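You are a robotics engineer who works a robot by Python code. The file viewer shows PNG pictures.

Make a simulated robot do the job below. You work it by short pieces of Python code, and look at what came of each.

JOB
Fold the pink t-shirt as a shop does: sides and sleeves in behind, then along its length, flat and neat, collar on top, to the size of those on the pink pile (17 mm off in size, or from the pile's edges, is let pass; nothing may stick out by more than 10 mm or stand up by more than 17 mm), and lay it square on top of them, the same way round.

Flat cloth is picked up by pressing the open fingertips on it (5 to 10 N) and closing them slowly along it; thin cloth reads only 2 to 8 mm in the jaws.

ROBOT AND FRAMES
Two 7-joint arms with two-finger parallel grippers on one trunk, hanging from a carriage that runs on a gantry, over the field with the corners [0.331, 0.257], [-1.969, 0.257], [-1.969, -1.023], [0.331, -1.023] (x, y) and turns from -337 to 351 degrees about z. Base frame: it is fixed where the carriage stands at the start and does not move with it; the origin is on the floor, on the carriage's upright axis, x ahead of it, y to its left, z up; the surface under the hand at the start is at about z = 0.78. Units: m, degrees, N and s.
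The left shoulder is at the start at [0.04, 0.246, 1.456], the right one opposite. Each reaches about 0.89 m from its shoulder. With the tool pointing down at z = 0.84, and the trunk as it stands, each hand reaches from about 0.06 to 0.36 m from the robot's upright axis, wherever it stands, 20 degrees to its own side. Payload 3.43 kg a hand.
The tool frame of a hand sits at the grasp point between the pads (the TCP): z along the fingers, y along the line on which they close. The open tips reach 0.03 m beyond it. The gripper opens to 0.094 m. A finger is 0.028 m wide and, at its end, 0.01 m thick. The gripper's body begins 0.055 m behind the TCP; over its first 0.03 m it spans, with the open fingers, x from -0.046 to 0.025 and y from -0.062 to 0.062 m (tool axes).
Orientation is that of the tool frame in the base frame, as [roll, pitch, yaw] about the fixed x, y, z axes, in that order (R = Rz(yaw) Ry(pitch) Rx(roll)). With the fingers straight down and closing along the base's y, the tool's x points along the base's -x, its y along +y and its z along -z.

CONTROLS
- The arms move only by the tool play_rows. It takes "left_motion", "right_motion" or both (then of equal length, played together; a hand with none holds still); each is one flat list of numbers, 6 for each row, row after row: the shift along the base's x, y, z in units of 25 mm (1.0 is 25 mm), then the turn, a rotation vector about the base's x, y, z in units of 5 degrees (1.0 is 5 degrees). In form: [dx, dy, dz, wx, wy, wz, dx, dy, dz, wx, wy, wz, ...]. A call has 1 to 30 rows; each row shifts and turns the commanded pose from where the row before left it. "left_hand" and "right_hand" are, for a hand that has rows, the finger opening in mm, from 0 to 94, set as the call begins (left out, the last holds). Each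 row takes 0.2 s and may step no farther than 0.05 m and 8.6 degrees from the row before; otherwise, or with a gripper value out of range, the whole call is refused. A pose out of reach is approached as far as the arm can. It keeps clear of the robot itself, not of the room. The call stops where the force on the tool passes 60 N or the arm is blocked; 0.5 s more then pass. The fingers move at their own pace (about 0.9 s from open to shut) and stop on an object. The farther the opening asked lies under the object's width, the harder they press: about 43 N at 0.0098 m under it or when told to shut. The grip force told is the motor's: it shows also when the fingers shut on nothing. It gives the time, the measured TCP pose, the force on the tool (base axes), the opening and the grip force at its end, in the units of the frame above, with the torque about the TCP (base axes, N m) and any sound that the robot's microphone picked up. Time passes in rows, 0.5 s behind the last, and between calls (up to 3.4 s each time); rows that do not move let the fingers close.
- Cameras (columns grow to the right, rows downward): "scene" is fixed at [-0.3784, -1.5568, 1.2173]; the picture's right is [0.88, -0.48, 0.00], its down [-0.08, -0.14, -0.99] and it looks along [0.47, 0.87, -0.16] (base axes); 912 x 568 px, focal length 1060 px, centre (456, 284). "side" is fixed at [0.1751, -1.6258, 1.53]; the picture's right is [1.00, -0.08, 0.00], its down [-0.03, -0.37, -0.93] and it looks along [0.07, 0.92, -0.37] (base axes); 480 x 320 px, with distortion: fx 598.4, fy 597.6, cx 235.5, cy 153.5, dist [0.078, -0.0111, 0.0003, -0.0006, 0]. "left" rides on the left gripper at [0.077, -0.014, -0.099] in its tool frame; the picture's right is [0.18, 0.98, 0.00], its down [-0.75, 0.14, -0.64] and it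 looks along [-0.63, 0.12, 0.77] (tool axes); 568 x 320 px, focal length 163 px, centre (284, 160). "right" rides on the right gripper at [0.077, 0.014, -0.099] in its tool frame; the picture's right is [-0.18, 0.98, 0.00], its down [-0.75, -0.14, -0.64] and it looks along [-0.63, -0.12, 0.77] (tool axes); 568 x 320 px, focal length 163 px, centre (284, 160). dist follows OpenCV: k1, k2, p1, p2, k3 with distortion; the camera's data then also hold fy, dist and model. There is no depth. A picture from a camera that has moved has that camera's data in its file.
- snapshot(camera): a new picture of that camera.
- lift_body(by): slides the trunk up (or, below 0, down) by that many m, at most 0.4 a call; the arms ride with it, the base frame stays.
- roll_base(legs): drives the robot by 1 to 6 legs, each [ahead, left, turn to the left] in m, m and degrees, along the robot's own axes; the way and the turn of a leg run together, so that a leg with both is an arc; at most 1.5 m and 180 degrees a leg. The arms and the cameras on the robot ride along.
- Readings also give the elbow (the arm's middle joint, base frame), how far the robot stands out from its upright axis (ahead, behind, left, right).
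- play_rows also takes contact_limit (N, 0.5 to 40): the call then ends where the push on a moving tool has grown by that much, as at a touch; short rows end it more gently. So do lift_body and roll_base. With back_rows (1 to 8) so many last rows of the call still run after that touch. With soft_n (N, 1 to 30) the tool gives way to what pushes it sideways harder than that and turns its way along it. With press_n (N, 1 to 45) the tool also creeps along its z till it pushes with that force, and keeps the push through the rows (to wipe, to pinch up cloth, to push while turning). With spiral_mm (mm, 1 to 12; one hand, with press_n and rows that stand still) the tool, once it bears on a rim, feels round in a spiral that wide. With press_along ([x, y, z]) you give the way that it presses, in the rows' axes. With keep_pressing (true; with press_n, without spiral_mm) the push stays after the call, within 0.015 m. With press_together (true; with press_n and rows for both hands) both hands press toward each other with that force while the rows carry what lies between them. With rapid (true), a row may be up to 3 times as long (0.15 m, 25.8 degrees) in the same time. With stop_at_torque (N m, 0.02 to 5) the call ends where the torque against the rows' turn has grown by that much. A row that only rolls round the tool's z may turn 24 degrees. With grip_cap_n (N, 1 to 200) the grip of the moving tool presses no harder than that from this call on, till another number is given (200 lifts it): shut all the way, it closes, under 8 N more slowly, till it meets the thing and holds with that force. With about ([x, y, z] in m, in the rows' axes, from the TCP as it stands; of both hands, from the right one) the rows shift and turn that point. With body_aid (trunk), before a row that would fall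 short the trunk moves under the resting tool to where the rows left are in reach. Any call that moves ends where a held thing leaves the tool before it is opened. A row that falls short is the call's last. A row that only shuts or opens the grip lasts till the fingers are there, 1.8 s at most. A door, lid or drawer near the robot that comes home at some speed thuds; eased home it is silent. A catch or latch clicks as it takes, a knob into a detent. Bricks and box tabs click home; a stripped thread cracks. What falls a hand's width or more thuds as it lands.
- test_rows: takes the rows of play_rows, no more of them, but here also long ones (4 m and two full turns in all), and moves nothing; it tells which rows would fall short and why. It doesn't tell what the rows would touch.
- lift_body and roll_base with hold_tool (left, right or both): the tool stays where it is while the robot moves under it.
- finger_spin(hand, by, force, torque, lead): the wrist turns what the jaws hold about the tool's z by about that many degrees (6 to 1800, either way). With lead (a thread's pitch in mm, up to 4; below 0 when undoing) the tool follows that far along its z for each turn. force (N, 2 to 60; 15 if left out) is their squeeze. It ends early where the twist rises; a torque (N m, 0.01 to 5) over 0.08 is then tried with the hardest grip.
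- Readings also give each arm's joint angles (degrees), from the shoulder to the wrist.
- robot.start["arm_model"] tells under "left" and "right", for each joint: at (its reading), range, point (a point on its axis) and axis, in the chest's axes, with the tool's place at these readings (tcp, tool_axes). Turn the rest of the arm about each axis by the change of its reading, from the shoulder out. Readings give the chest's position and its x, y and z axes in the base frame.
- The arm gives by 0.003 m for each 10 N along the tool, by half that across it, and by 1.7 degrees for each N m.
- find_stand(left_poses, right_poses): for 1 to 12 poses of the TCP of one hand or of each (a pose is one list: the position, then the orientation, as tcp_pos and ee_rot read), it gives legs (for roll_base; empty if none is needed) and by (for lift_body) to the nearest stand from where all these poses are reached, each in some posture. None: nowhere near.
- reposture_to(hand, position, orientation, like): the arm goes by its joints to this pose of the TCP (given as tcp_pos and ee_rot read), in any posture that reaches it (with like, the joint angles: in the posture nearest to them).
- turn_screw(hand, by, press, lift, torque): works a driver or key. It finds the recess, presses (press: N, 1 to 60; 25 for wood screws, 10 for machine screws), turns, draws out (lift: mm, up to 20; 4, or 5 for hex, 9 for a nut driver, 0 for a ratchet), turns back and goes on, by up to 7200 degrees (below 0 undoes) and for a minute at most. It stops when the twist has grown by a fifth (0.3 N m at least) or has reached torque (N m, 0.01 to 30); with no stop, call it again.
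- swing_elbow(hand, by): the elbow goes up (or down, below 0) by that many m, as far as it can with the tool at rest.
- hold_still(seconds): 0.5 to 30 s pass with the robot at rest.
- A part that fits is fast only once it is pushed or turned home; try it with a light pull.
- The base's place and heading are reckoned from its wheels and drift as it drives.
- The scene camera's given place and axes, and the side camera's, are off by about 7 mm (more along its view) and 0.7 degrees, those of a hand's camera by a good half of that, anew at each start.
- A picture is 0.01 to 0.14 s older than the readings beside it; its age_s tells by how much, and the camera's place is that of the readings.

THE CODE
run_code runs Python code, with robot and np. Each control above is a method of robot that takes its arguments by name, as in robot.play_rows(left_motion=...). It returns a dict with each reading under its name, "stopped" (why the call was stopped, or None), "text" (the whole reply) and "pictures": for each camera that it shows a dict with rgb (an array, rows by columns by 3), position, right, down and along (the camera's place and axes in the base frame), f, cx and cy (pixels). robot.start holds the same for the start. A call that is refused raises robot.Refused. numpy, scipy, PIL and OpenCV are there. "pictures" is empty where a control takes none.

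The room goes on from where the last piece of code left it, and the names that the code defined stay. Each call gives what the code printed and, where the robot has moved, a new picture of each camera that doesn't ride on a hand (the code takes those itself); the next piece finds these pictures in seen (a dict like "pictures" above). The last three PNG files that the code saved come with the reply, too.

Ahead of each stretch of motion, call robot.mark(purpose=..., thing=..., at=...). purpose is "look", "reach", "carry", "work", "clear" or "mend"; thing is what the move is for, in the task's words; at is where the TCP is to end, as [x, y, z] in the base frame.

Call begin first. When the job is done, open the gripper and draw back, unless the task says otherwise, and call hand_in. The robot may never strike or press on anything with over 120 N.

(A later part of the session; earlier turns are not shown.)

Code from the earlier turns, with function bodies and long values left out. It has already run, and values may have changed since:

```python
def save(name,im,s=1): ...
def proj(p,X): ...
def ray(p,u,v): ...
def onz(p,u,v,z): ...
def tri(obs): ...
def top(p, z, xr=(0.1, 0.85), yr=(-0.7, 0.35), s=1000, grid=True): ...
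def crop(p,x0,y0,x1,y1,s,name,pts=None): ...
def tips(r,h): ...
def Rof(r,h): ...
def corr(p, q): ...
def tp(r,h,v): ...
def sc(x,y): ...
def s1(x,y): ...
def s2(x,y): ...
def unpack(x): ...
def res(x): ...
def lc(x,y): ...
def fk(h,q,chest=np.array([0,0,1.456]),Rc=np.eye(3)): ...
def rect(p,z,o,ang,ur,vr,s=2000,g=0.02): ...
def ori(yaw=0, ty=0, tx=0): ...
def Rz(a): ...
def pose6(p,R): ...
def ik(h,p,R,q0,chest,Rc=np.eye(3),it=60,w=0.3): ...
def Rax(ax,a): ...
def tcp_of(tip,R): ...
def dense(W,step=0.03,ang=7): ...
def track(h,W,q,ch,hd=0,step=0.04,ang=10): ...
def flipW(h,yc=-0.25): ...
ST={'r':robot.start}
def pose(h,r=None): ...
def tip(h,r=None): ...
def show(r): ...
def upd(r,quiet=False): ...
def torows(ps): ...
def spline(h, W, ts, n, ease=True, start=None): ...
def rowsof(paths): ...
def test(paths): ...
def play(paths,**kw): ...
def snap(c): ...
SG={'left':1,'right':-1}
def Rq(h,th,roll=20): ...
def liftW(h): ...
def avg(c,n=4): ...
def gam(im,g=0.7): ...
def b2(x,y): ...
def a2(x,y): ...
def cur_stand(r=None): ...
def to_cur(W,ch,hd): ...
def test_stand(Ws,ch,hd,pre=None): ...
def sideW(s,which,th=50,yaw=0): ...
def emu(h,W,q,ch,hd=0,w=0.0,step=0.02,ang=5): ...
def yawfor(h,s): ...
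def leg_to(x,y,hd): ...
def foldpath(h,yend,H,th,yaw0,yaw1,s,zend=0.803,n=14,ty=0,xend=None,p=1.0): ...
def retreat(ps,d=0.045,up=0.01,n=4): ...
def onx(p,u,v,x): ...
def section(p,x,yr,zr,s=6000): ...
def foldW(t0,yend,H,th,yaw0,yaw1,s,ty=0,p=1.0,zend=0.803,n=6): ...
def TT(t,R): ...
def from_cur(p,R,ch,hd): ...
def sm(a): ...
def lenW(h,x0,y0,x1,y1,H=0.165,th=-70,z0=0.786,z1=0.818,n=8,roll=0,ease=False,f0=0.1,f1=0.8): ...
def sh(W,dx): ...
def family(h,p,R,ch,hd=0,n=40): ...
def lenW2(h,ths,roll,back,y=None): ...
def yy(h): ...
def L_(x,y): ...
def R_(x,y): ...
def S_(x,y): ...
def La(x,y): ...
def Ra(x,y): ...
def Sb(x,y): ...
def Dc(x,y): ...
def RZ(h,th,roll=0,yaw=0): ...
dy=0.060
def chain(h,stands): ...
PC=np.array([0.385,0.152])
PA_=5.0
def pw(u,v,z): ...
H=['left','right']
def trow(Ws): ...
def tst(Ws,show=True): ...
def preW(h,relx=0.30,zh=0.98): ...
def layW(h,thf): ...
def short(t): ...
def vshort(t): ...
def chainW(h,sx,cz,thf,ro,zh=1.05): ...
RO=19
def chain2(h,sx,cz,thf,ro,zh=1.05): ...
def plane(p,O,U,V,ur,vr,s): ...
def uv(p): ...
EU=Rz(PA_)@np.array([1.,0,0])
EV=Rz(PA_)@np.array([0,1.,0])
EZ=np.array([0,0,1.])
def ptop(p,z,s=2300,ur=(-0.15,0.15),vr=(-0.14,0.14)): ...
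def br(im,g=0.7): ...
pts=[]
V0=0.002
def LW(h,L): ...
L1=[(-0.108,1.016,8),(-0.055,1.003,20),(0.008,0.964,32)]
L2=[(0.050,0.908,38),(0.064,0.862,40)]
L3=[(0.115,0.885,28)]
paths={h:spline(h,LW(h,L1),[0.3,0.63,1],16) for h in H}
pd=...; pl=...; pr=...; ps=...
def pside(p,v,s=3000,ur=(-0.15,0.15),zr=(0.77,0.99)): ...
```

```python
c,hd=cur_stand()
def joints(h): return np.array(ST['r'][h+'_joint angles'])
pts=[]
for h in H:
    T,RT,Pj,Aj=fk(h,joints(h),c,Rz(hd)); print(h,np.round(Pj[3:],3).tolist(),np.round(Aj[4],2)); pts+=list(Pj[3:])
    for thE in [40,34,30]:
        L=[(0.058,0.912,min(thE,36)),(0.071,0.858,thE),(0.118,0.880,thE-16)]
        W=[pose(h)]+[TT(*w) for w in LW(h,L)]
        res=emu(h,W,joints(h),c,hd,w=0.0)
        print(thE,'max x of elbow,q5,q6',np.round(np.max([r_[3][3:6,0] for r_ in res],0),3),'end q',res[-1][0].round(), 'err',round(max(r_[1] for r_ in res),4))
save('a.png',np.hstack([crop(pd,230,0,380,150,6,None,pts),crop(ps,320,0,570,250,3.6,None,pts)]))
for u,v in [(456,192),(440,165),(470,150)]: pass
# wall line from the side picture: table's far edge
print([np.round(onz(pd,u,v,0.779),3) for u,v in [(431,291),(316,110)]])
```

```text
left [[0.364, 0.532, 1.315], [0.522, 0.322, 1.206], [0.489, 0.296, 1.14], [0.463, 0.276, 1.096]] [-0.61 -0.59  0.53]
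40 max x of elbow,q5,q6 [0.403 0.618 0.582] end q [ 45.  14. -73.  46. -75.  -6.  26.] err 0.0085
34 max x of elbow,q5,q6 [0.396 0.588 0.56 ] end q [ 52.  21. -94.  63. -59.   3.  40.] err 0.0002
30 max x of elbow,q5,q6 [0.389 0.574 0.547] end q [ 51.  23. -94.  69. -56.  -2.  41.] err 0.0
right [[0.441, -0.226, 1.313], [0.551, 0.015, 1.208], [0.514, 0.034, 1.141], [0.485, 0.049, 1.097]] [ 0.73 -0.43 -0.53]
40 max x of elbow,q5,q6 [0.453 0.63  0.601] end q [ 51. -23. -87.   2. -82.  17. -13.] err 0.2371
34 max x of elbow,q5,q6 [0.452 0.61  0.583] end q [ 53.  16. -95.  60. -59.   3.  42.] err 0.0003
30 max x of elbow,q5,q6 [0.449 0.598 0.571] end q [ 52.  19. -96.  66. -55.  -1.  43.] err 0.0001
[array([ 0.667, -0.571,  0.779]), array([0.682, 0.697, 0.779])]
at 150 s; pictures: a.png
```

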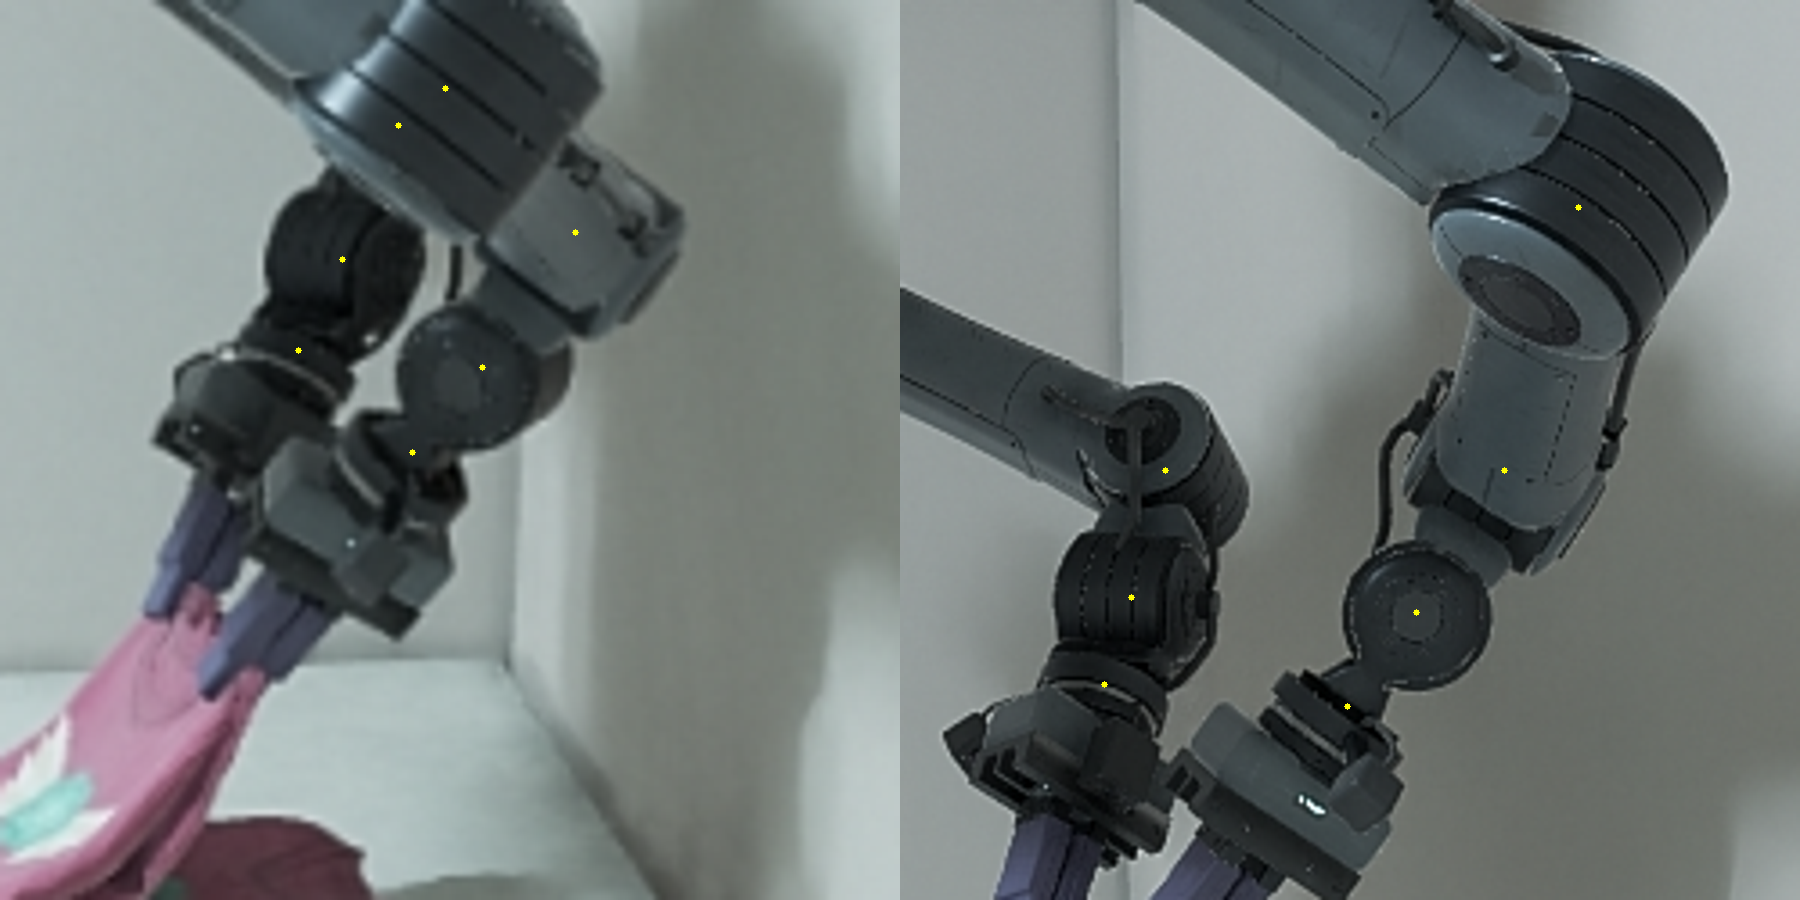

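```python
L2=[(0.056,0.915,32),(0.070,0.858,32)]
paths={h:spline(h,LW(h,L2),[0.55,1],11) for h in H}
print(tst({h:LW(h,L2+[(0.118,0.88,16),(0.10,0.93,8)]) for h in H},False)['text'])
if test(paths):
    robot.mark(purpose='carry',thing='pink t-shirt',at=[float(v) for v in paths['right'][-1][0]])
    r=play(paths)
    print(uv(tip('left')),uv(tip('right')))
    ps=avg('scene',3); pd=avg('side',3); pl=avg('left',2); pr=avg('right',2)
    save('a.png',np.hstack([br(pside(ps,-0.088,zr=(0.77,0.93))),br(pside(pd,-0.088,zr=(0.77,0.93)))]))
    save('b.png',np.hstack([crop(ps,270,240,510,400,4,None),crop(pd,205,100,325,190,7.2,None)[:640]]))
    save('c.png',np.vstack([br(pl['rgb']),br(pr['rgb'])]),1.8)
```

```text
every row is in reach
every row is in reach
t 152.5 stopped None base [0.1176, 0.1163, 5.1] [0.1202, 0.1162, 1.5076]
left tip [0.4511 0.22   0.8593] rot [-146.5, 15.7, 105.6] F [-0.4, -0.2, 3.7] w 0.007 28.2 q [50.4, 11.0, -98.2, 44.3, -67.0, 17.3, 36.3] elb [0.393, 0.421, 1.289]
right tip [0.4606 0.1012 0.8598] rot [146.5, 16.1, -95.0] F [-1.3, 0.1, 4.2] w 0.0065 29.2 q [51.0, 6.3, -100.5, 41.1, -66.0, 19.0, 37.7] elb [0.441, -0.11, 1.289]
["left joints allow a turn about the tool's z of: [250.0, -160.0]", "right joints allow a turn about the tool's z of: [160.0, -250.0]"]
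[0.0717 0.062  0.8593] [ 0.0709 -0.0572  0.8598]
at 154 s; pictures: scene, side, a.png, b.png, c.png
```

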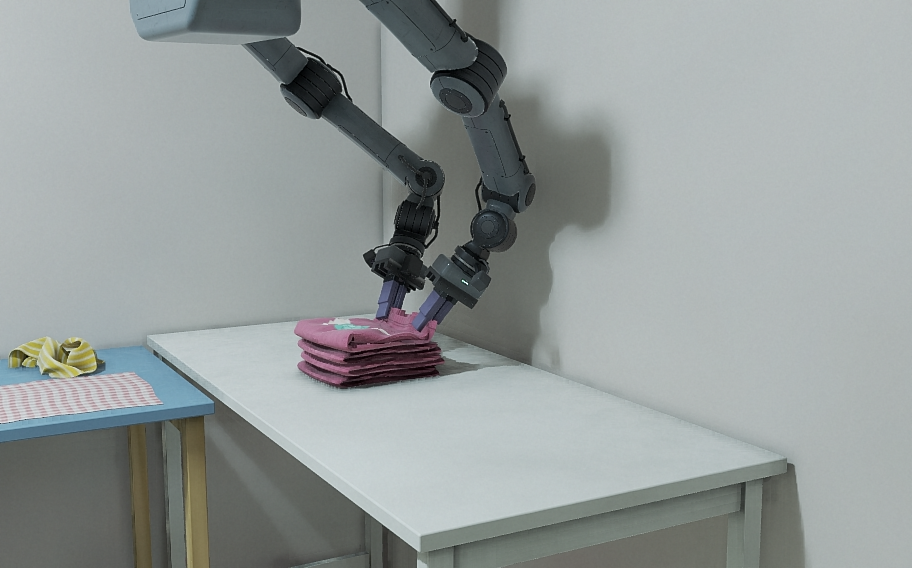

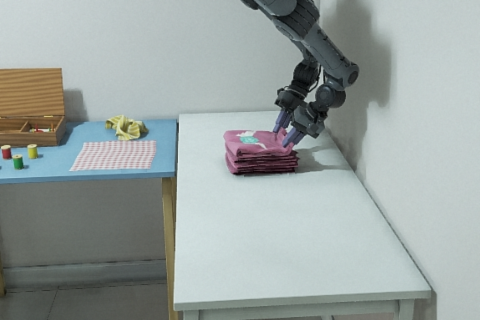

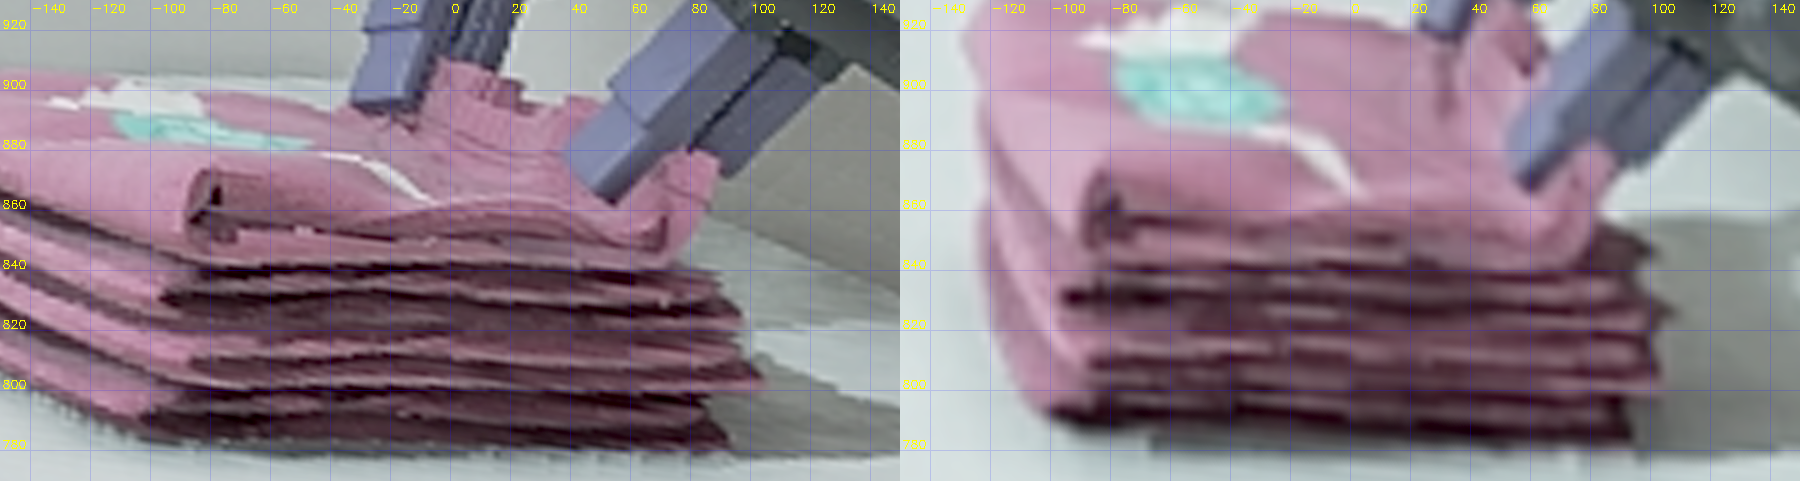

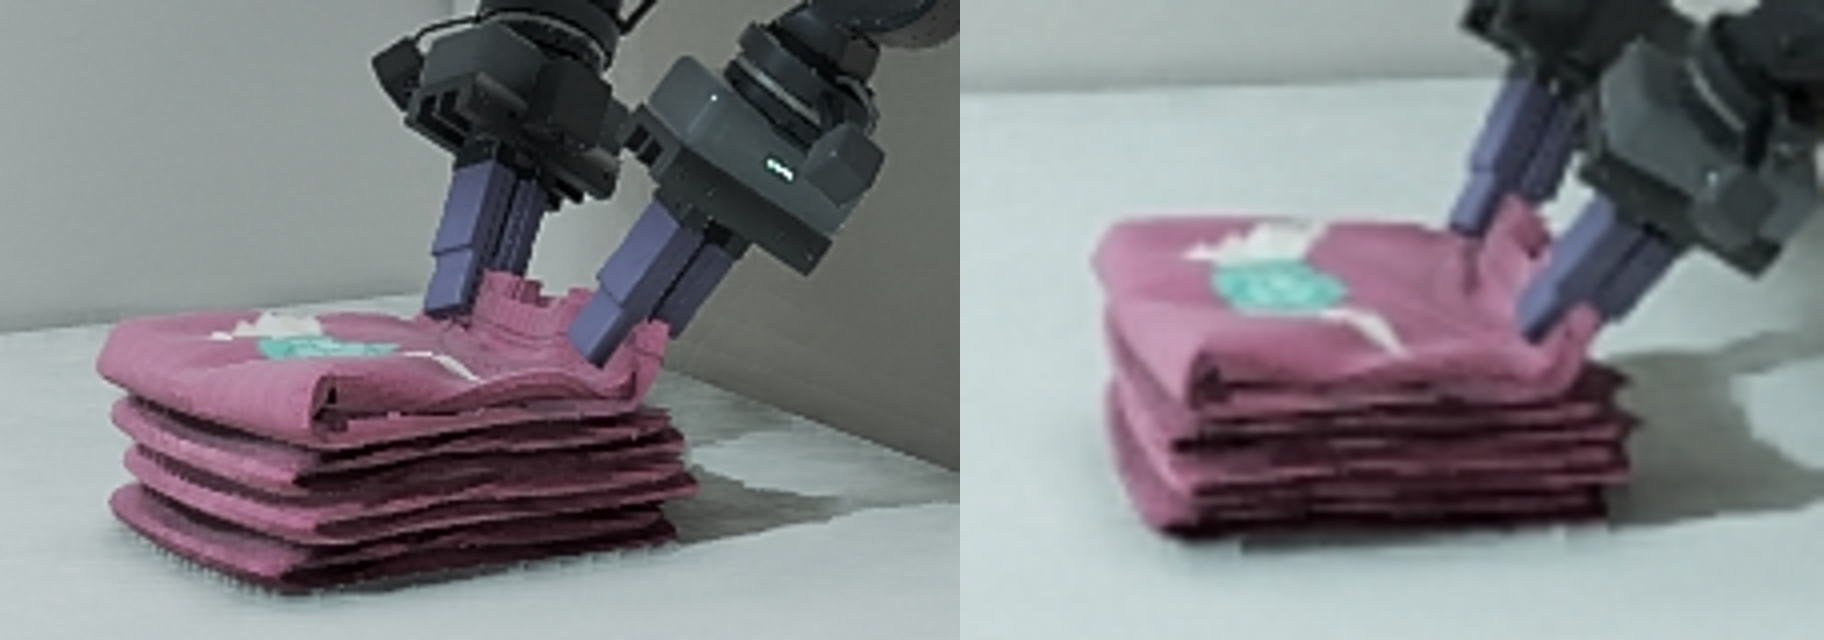

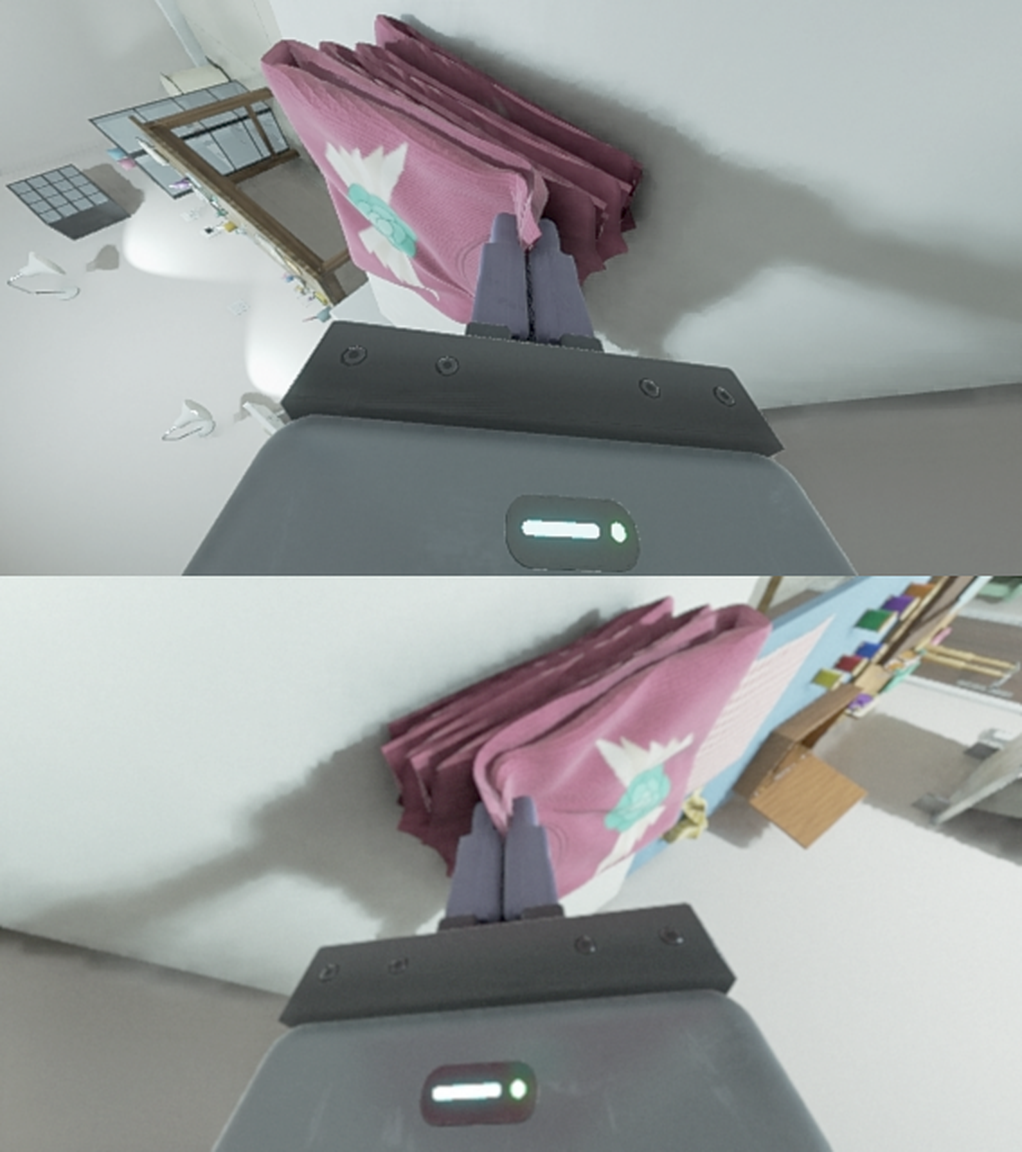

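```python
save('a.png',np.hstack([br(pside(pr,-0.088,zr=(0.77,0.93))),br(pside(pl,0.088,zr=(0.77,0.93)))]))
save('b.png',np.hstack([br(ptop(pd,0.858)),br(ptop(ps,0.858))]))
save('c.png',np.hstack([br(ptop(pl,0.858)),br(ptop(pr,0.858))]))
```

```text
at 154 s; pictures: a.png, b.png, c.png
```

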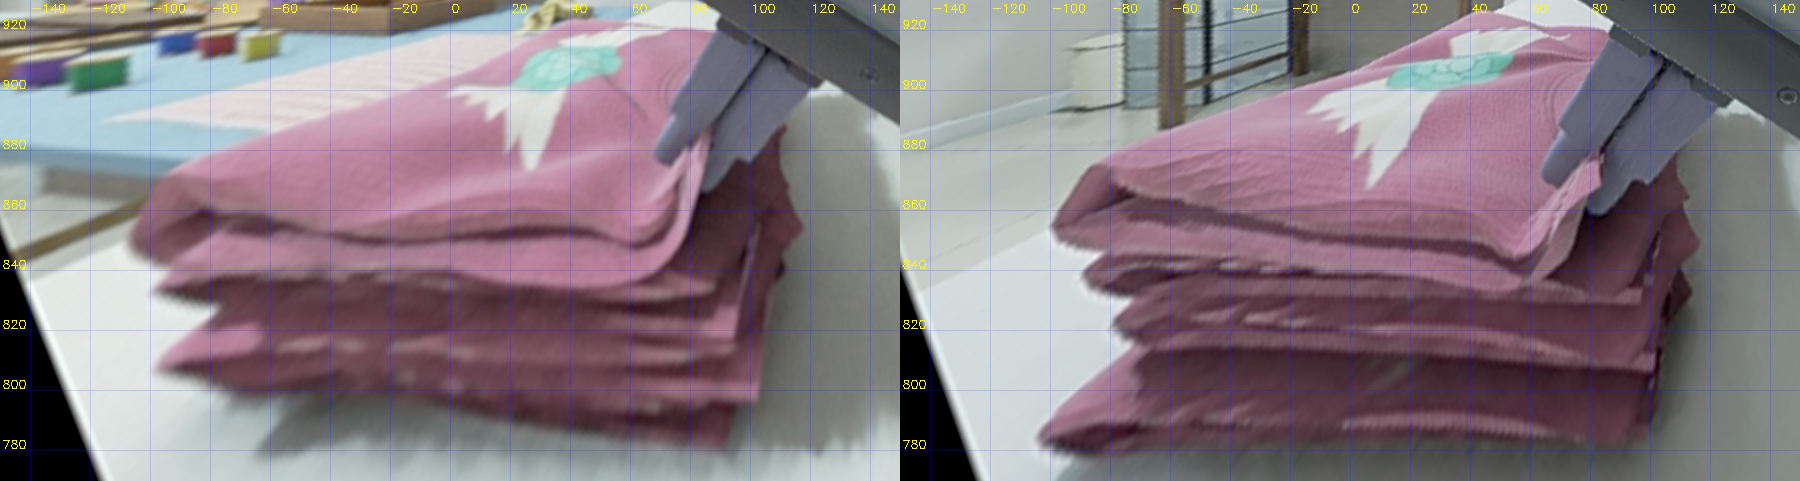

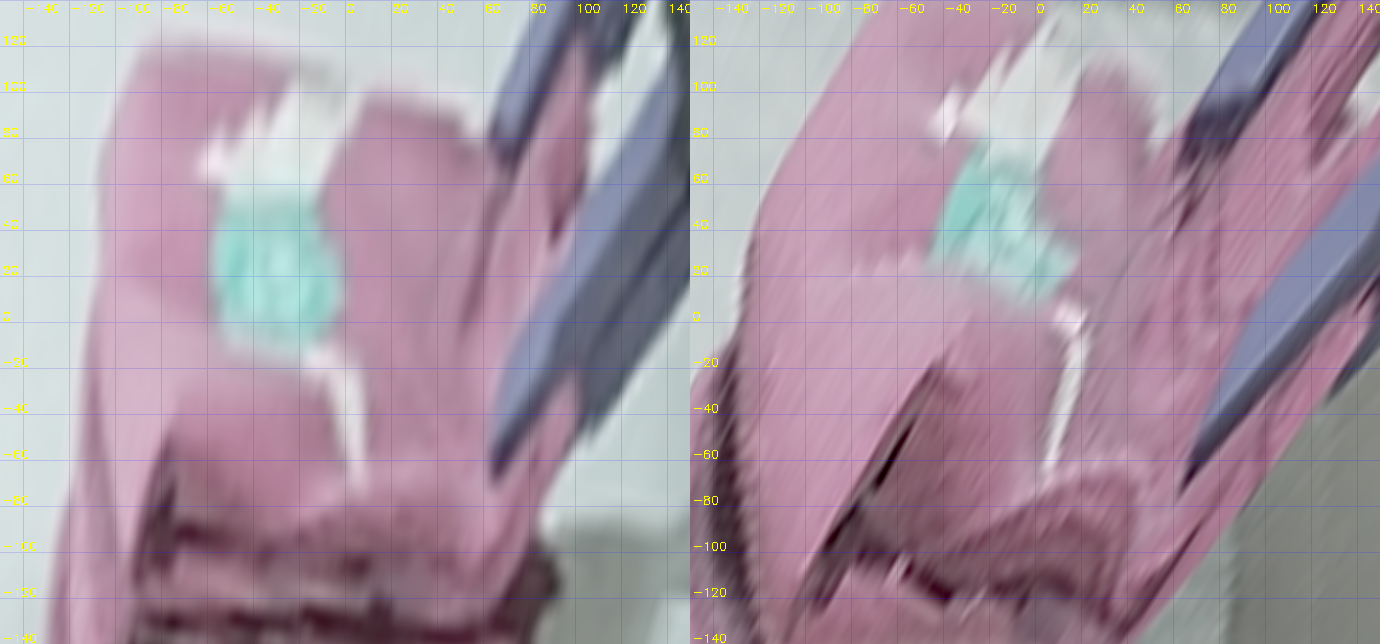

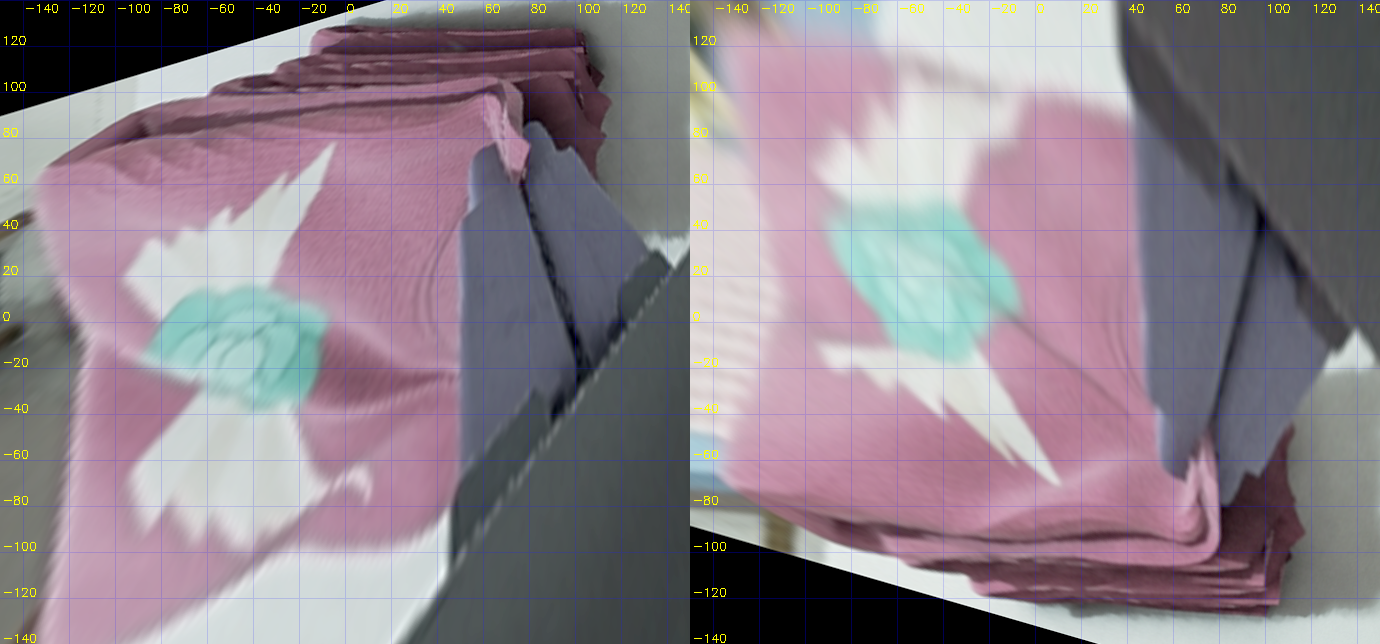

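```python
L3=[(0.072,0.862,32),(0.100,0.868,23),(0.125,0.885,14)]
paths={h:spline(h,LW(h,L3),[0.3,0.68,1],13,ease=False) for h in H}
if test(paths):
    robot.mark(purpose='clear',thing='pink t-shirt',at=[float(v) for v in paths['right'][-1][0]])
    r=play(paths,left_hand=32,right_hand=32)
    print(uv(tip('left')),uv(tip('right')))
    ps=avg('scene',3); pd=avg('side',3); pl=avg('left',3); pr=avg('right',3)
    save('a.png',np.hstack([br(pside(ps,-0.088,zr=(0.77,0.93))),br(pside(pd,-0.088,zr=(0.77,0.93)))]))
    save('b.png',np.hstack([crop(ps,270,240,510,400,4,None),crop(pd,205,100,325,190,7.2,None)[:640]]))
    save('c.png',np.vstack([br(pl['rgb']),br(pr['rgb'])]),1.8)
```

```text
every row is in reach
t 156.6 stopped None base [0.1176, 0.1163, 5.1] [0.1199, 0.1161, 1.5075]
left tip [0.5027 0.224  0.884 ] rot [-165.1, 18.4, 100.2] F [-1.0, -1.7, -2.0] w 0.032 0.0 q [51.6, 23.2, -92.9, 67.9, -56.7, -1.5, 41.0] elb [0.382, 0.491, 1.305]
right tip [0.5135 0.1039 0.884 ] rot [165.2, 18.4, -89.7] F [-0.9, -0.6, 0.7] w 0.0315 0.1 q [52.6, 19.0, -94.9, 65.6, -56.1, -1.1, 42.9] elb [0.448, -0.184, 1.305]
["left joints allow a turn about the tool's z of: [240.0, -200.0]", "right joints allow a turn about the tool's z of: [190.0, -250.0]"]
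[0.1236 0.0615 0.884 ] [ 0.1238 -0.0591  0.884 ]
at 157 s; pictures: scene, side, a.png, b.png, c.png
```

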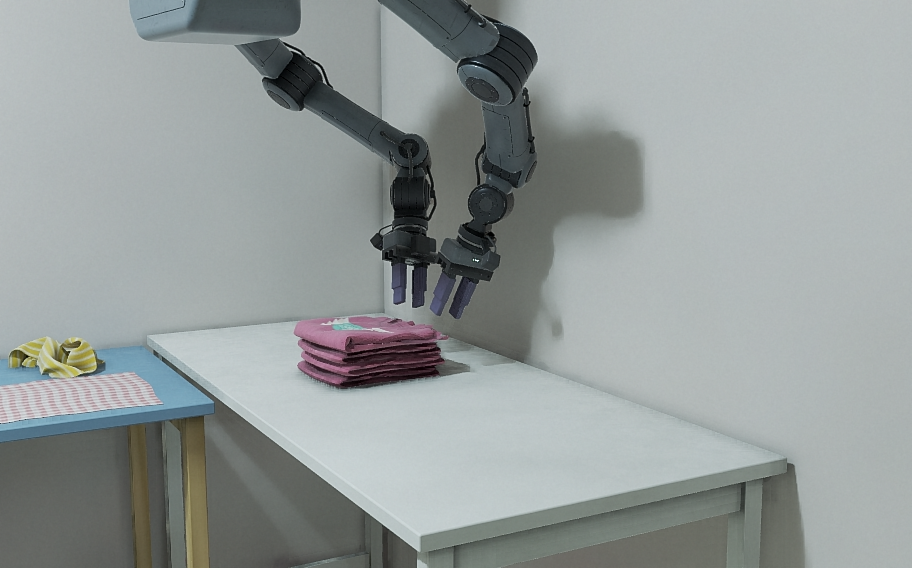

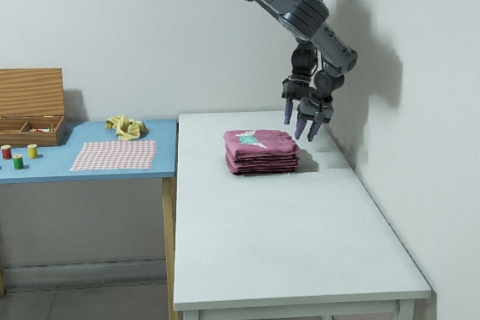

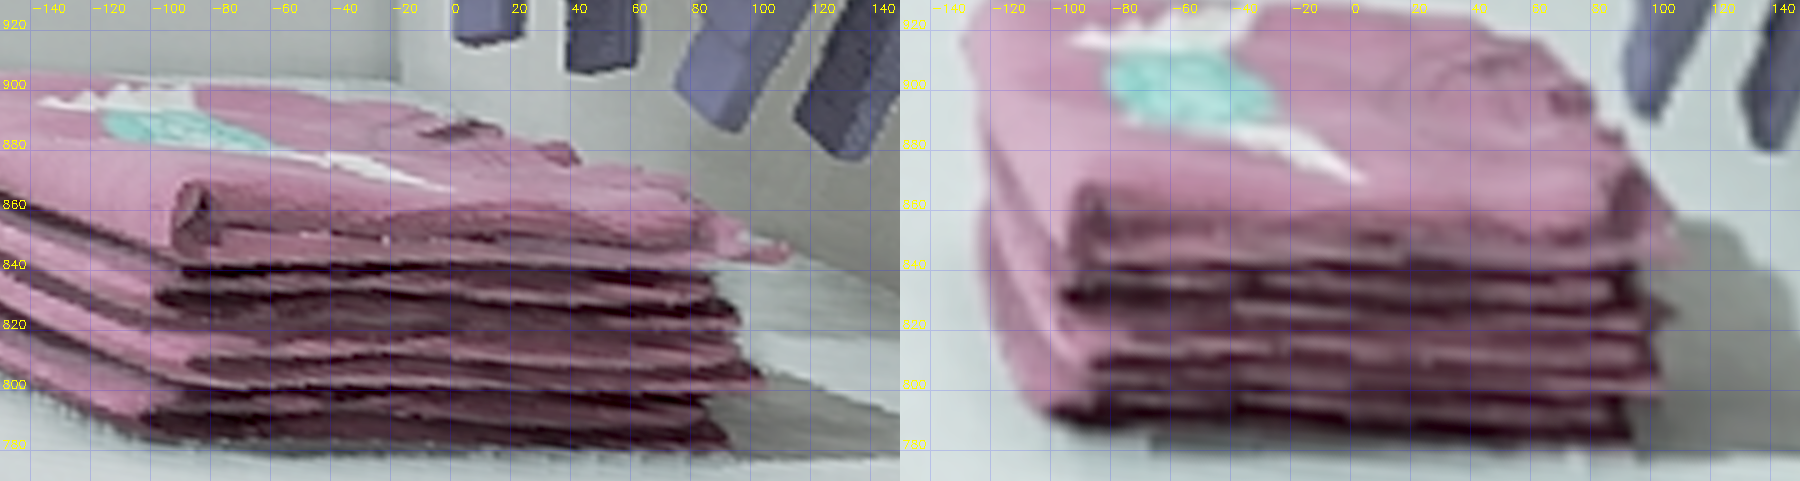

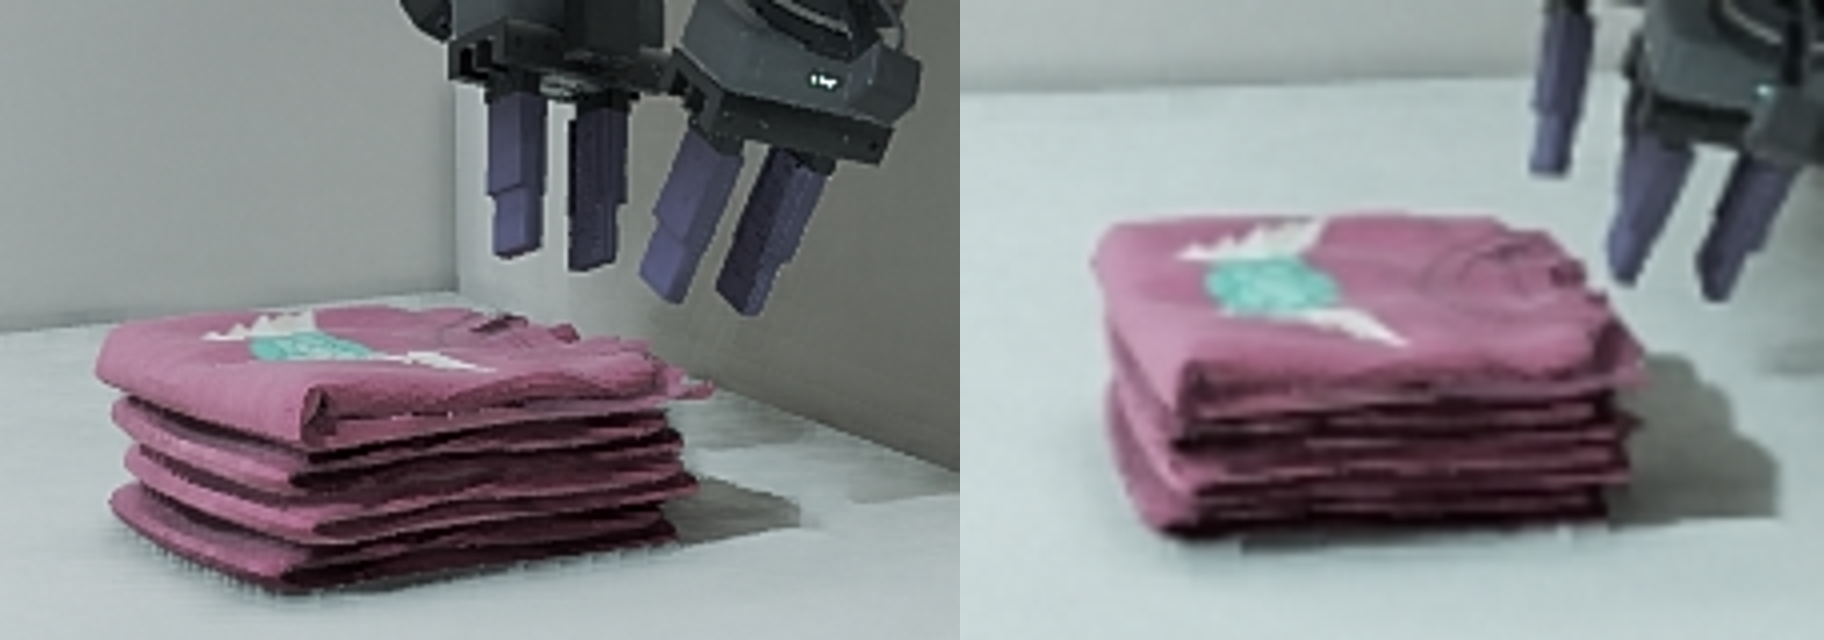

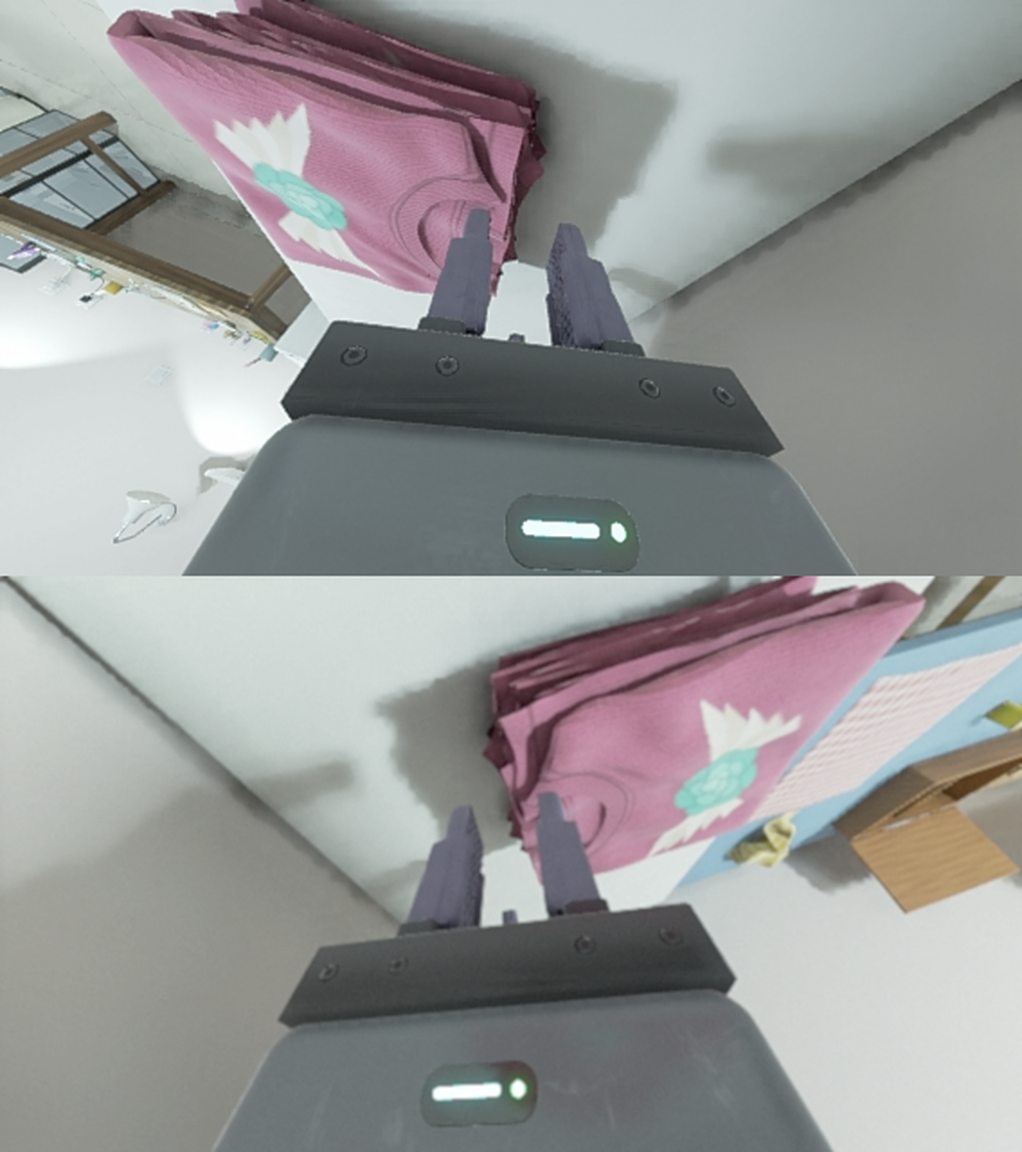

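```python
ps=avg('scene',6); pd=avg('side',6); pl=avg('left',6); pr=avg('right',6)
save('a.png',np.hstack([br(ptop(pl,0.855,3000)),br(ptop(pr,0.855,3000))]))
save('b.png',np.hstack([br(pside(pr,-0.088,zr=(0.77,0.93))),br(pside(pl,0.088,zr=(0.77,0.93)))]))
save('c.png',np.hstack([br(crop(pl,200,30,320,170,7,None)),br(crop(pr,250,40,370,180,7,None))]))
```

```text
at 157 s; pictures: a.png, b.png, c.png
```

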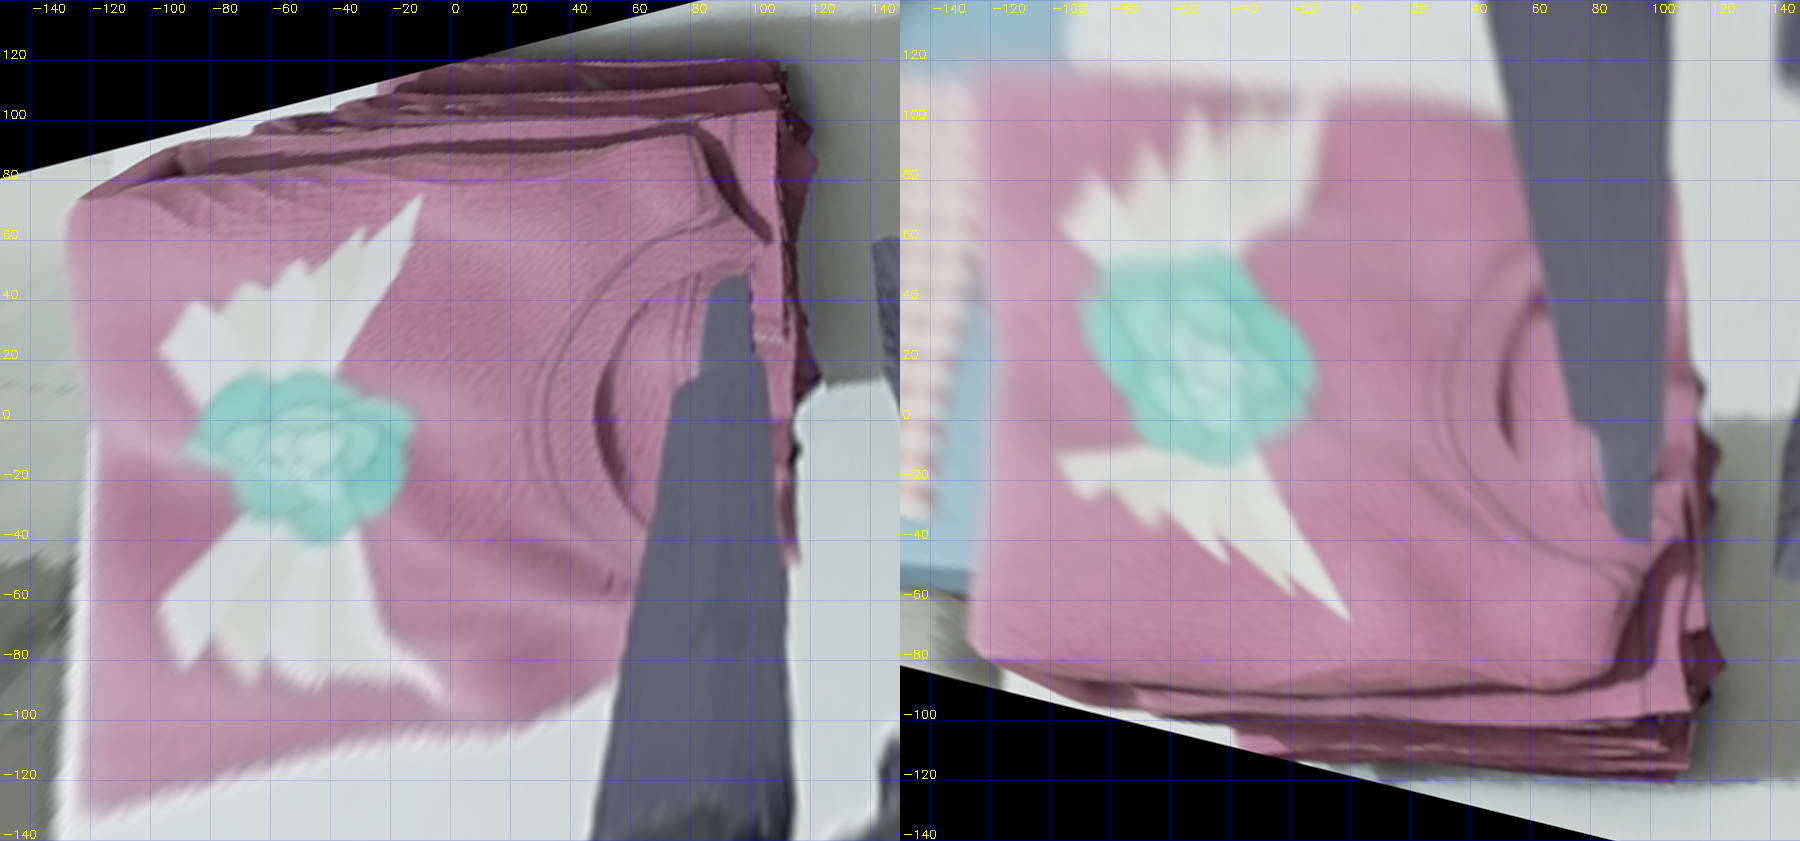

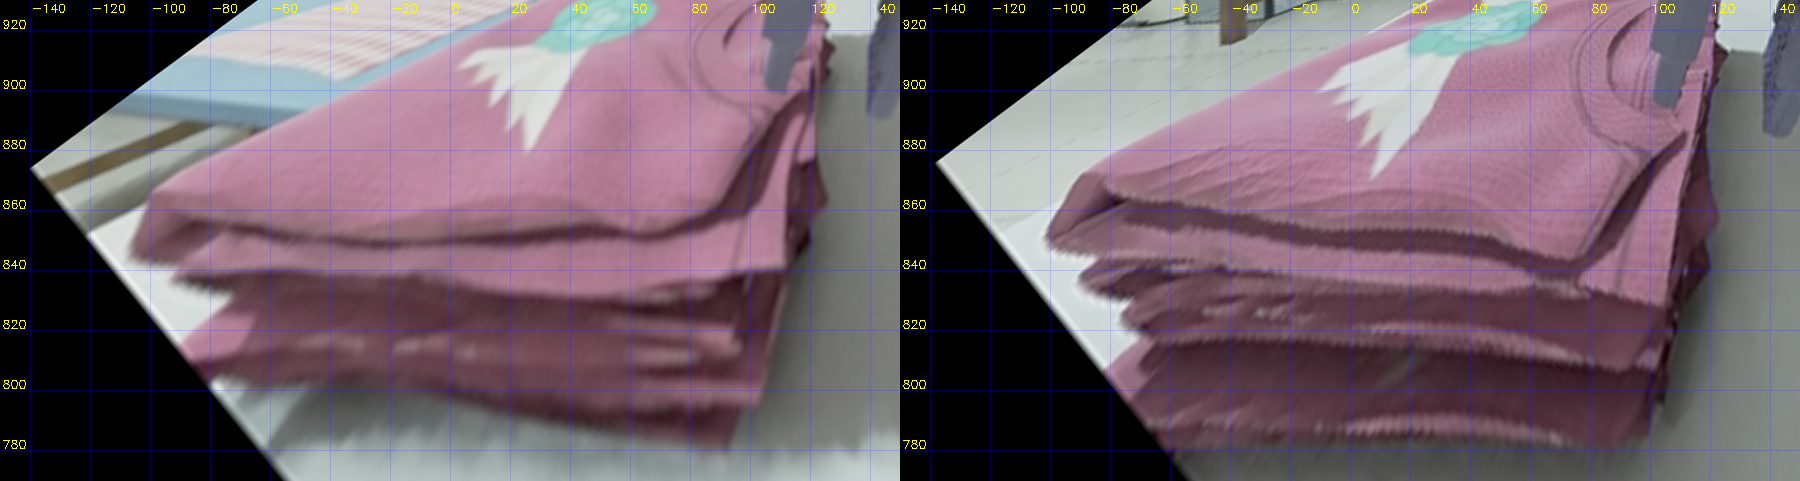

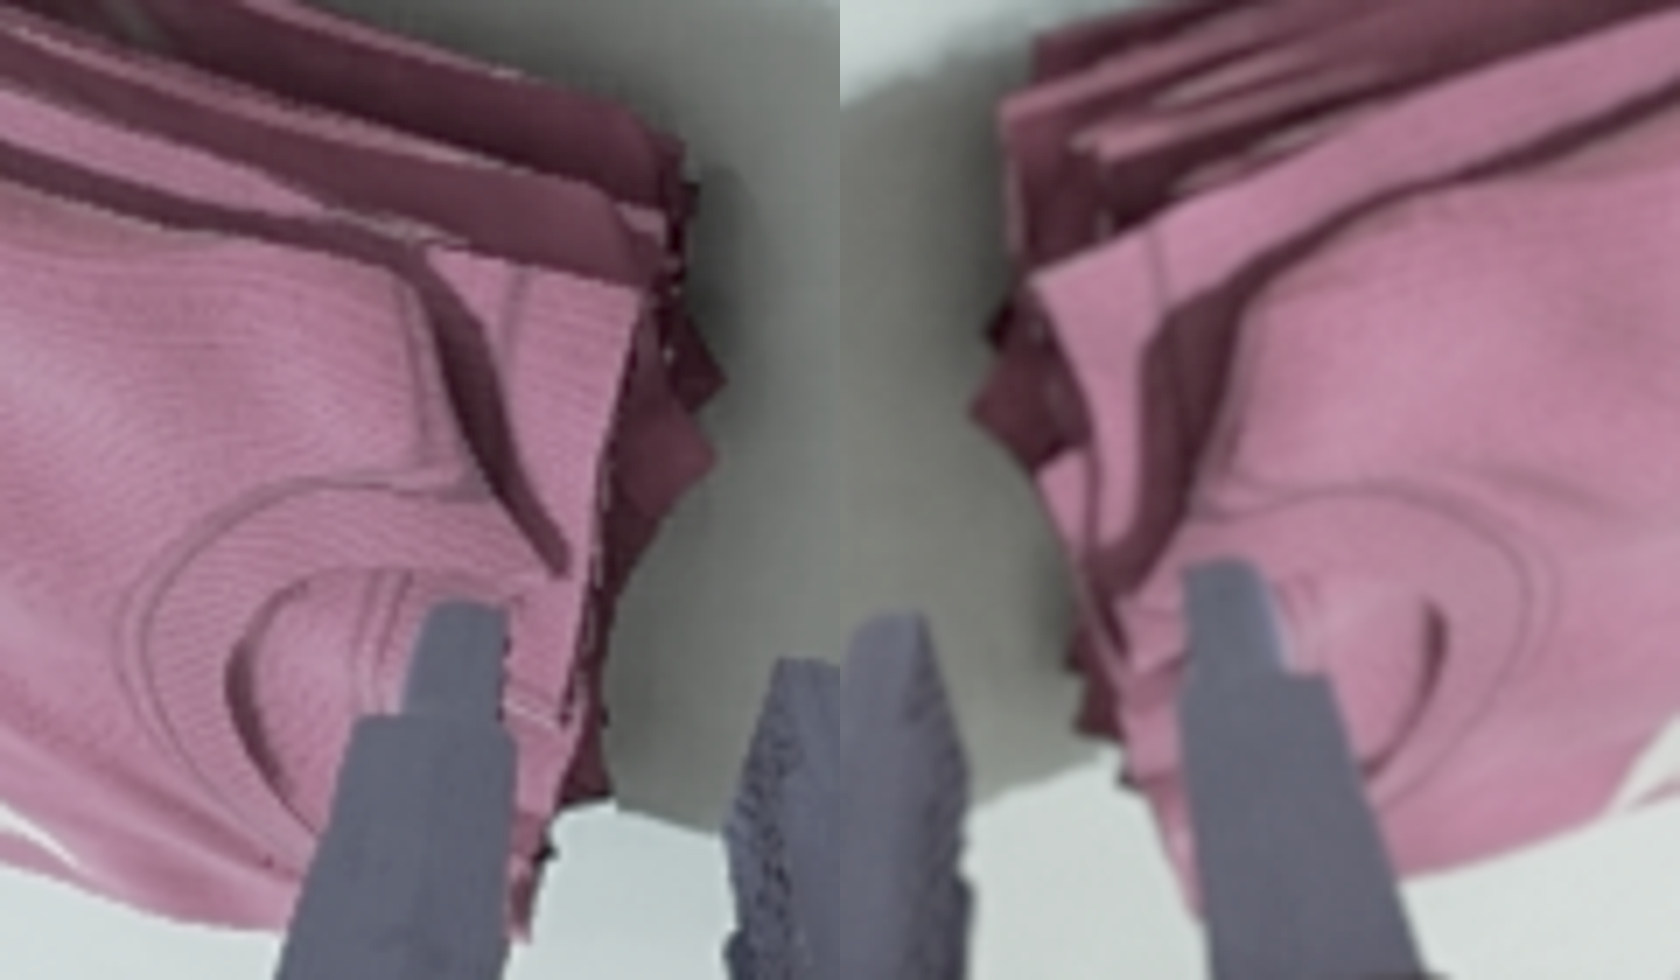

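```python
print('cams',uv(pl['position']),uv(pr['position']))
for n,p,u,v,zs in [('L tip',pl,280.7,112.6,(0.84,0.85)),('L hem',pl,292.1,71.1,(0.83,0.84)),('L sh',pl,257.9,68.3,(0.84,0.85)),('pile tip L',pl,302.6,95.7,(0.82,0.83)),
                   ('R tip',pr,289.7,125.7,(0.85,0.86)),('R hem',pr,276.9,79.7,(0.835,0.845)),('R sh',pr,310,77.4,(0.85,0.86)),('pile tip R',pr,268.3,98.9,(0.82,0.83))]:
    print(n,[uv(onz(p,u,v,z)).tolist() for z in zs])
X,e=tri([(pr,276.9,79.7),(ps,448,338)]); print('R hem',uv(X),e)
def flower(p,box):
    x0,y0,x1,y1=box; im=p['rgb'][y0:y1,x0:x1].astype(float); m=(im[...,1]-im[...,0]>12)&(im[...,1]>90)
    ys,xs=np.nonzero(m); return x0+xs.mean()+0.5,y0+ys.mean()+0.5,m.sum()
fl=[(p,)+flower(p,b)[:2] for p,b in [(pl,(120,70,210,140)),(pr,(360,80,440,150)),(ps,(320,315,380,340)),(pd,(232,130,265,150))]]
X,e=tri(fl); print('flower',uv(X),e)
save('a.png',br(crop(ps,285,305,460,395,10,None),0.8))
save('b.png',br(crop(pd,215,122,310,182,16,None),0.8))
save('c.png',np.vstack([br(crop(pl,40,0,330,180,4,None)),br(crop(pr,250,0,540,180,4,None))]))
```

```text
cams [0.1286 0.1773 0.9818] [ 0.1336 -0.1767  0.9819]
L tip [[0.1044, 0.045, 0.84], [0.1061, 0.0544, 0.85]]
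L hem [[0.105, 0.0897, 0.83], [0.1066, 0.0955, 0.84]]
L sh [[0.0744, 0.0868, 0.84], [0.0782, 0.0931, 0.85]]
pile tip L [[0.1214, 0.0614, 0.82], [0.1218, 0.0686, 0.83]]
R tip [[0.1101, -0.0337, 0.85], [0.1119, -0.0446, 0.86]]
R hem [[0.1106, -0.0841, 0.835], [0.1122, -0.0904, 0.845]]
R sh [[0.0826, -0.0848, 0.85], [0.0865, -0.0917, 0.86]]
pile tip R [[0.123, -0.0559, 0.82], [0.1237, -0.0633, 0.83]]
R hem [ 0.1117 -0.0896  0.8445] [array([0.5, 0.3]), array([0.3, 0.1])]
flower [-0.0375  0.008   0.8664] [array([-1.7, -0.2]), array([-1.6, -1.2]), array([0.8, 0. ]), array([-0.3, -0.5])]
at 157 s; pictures: a.png, b.png, c.png
```

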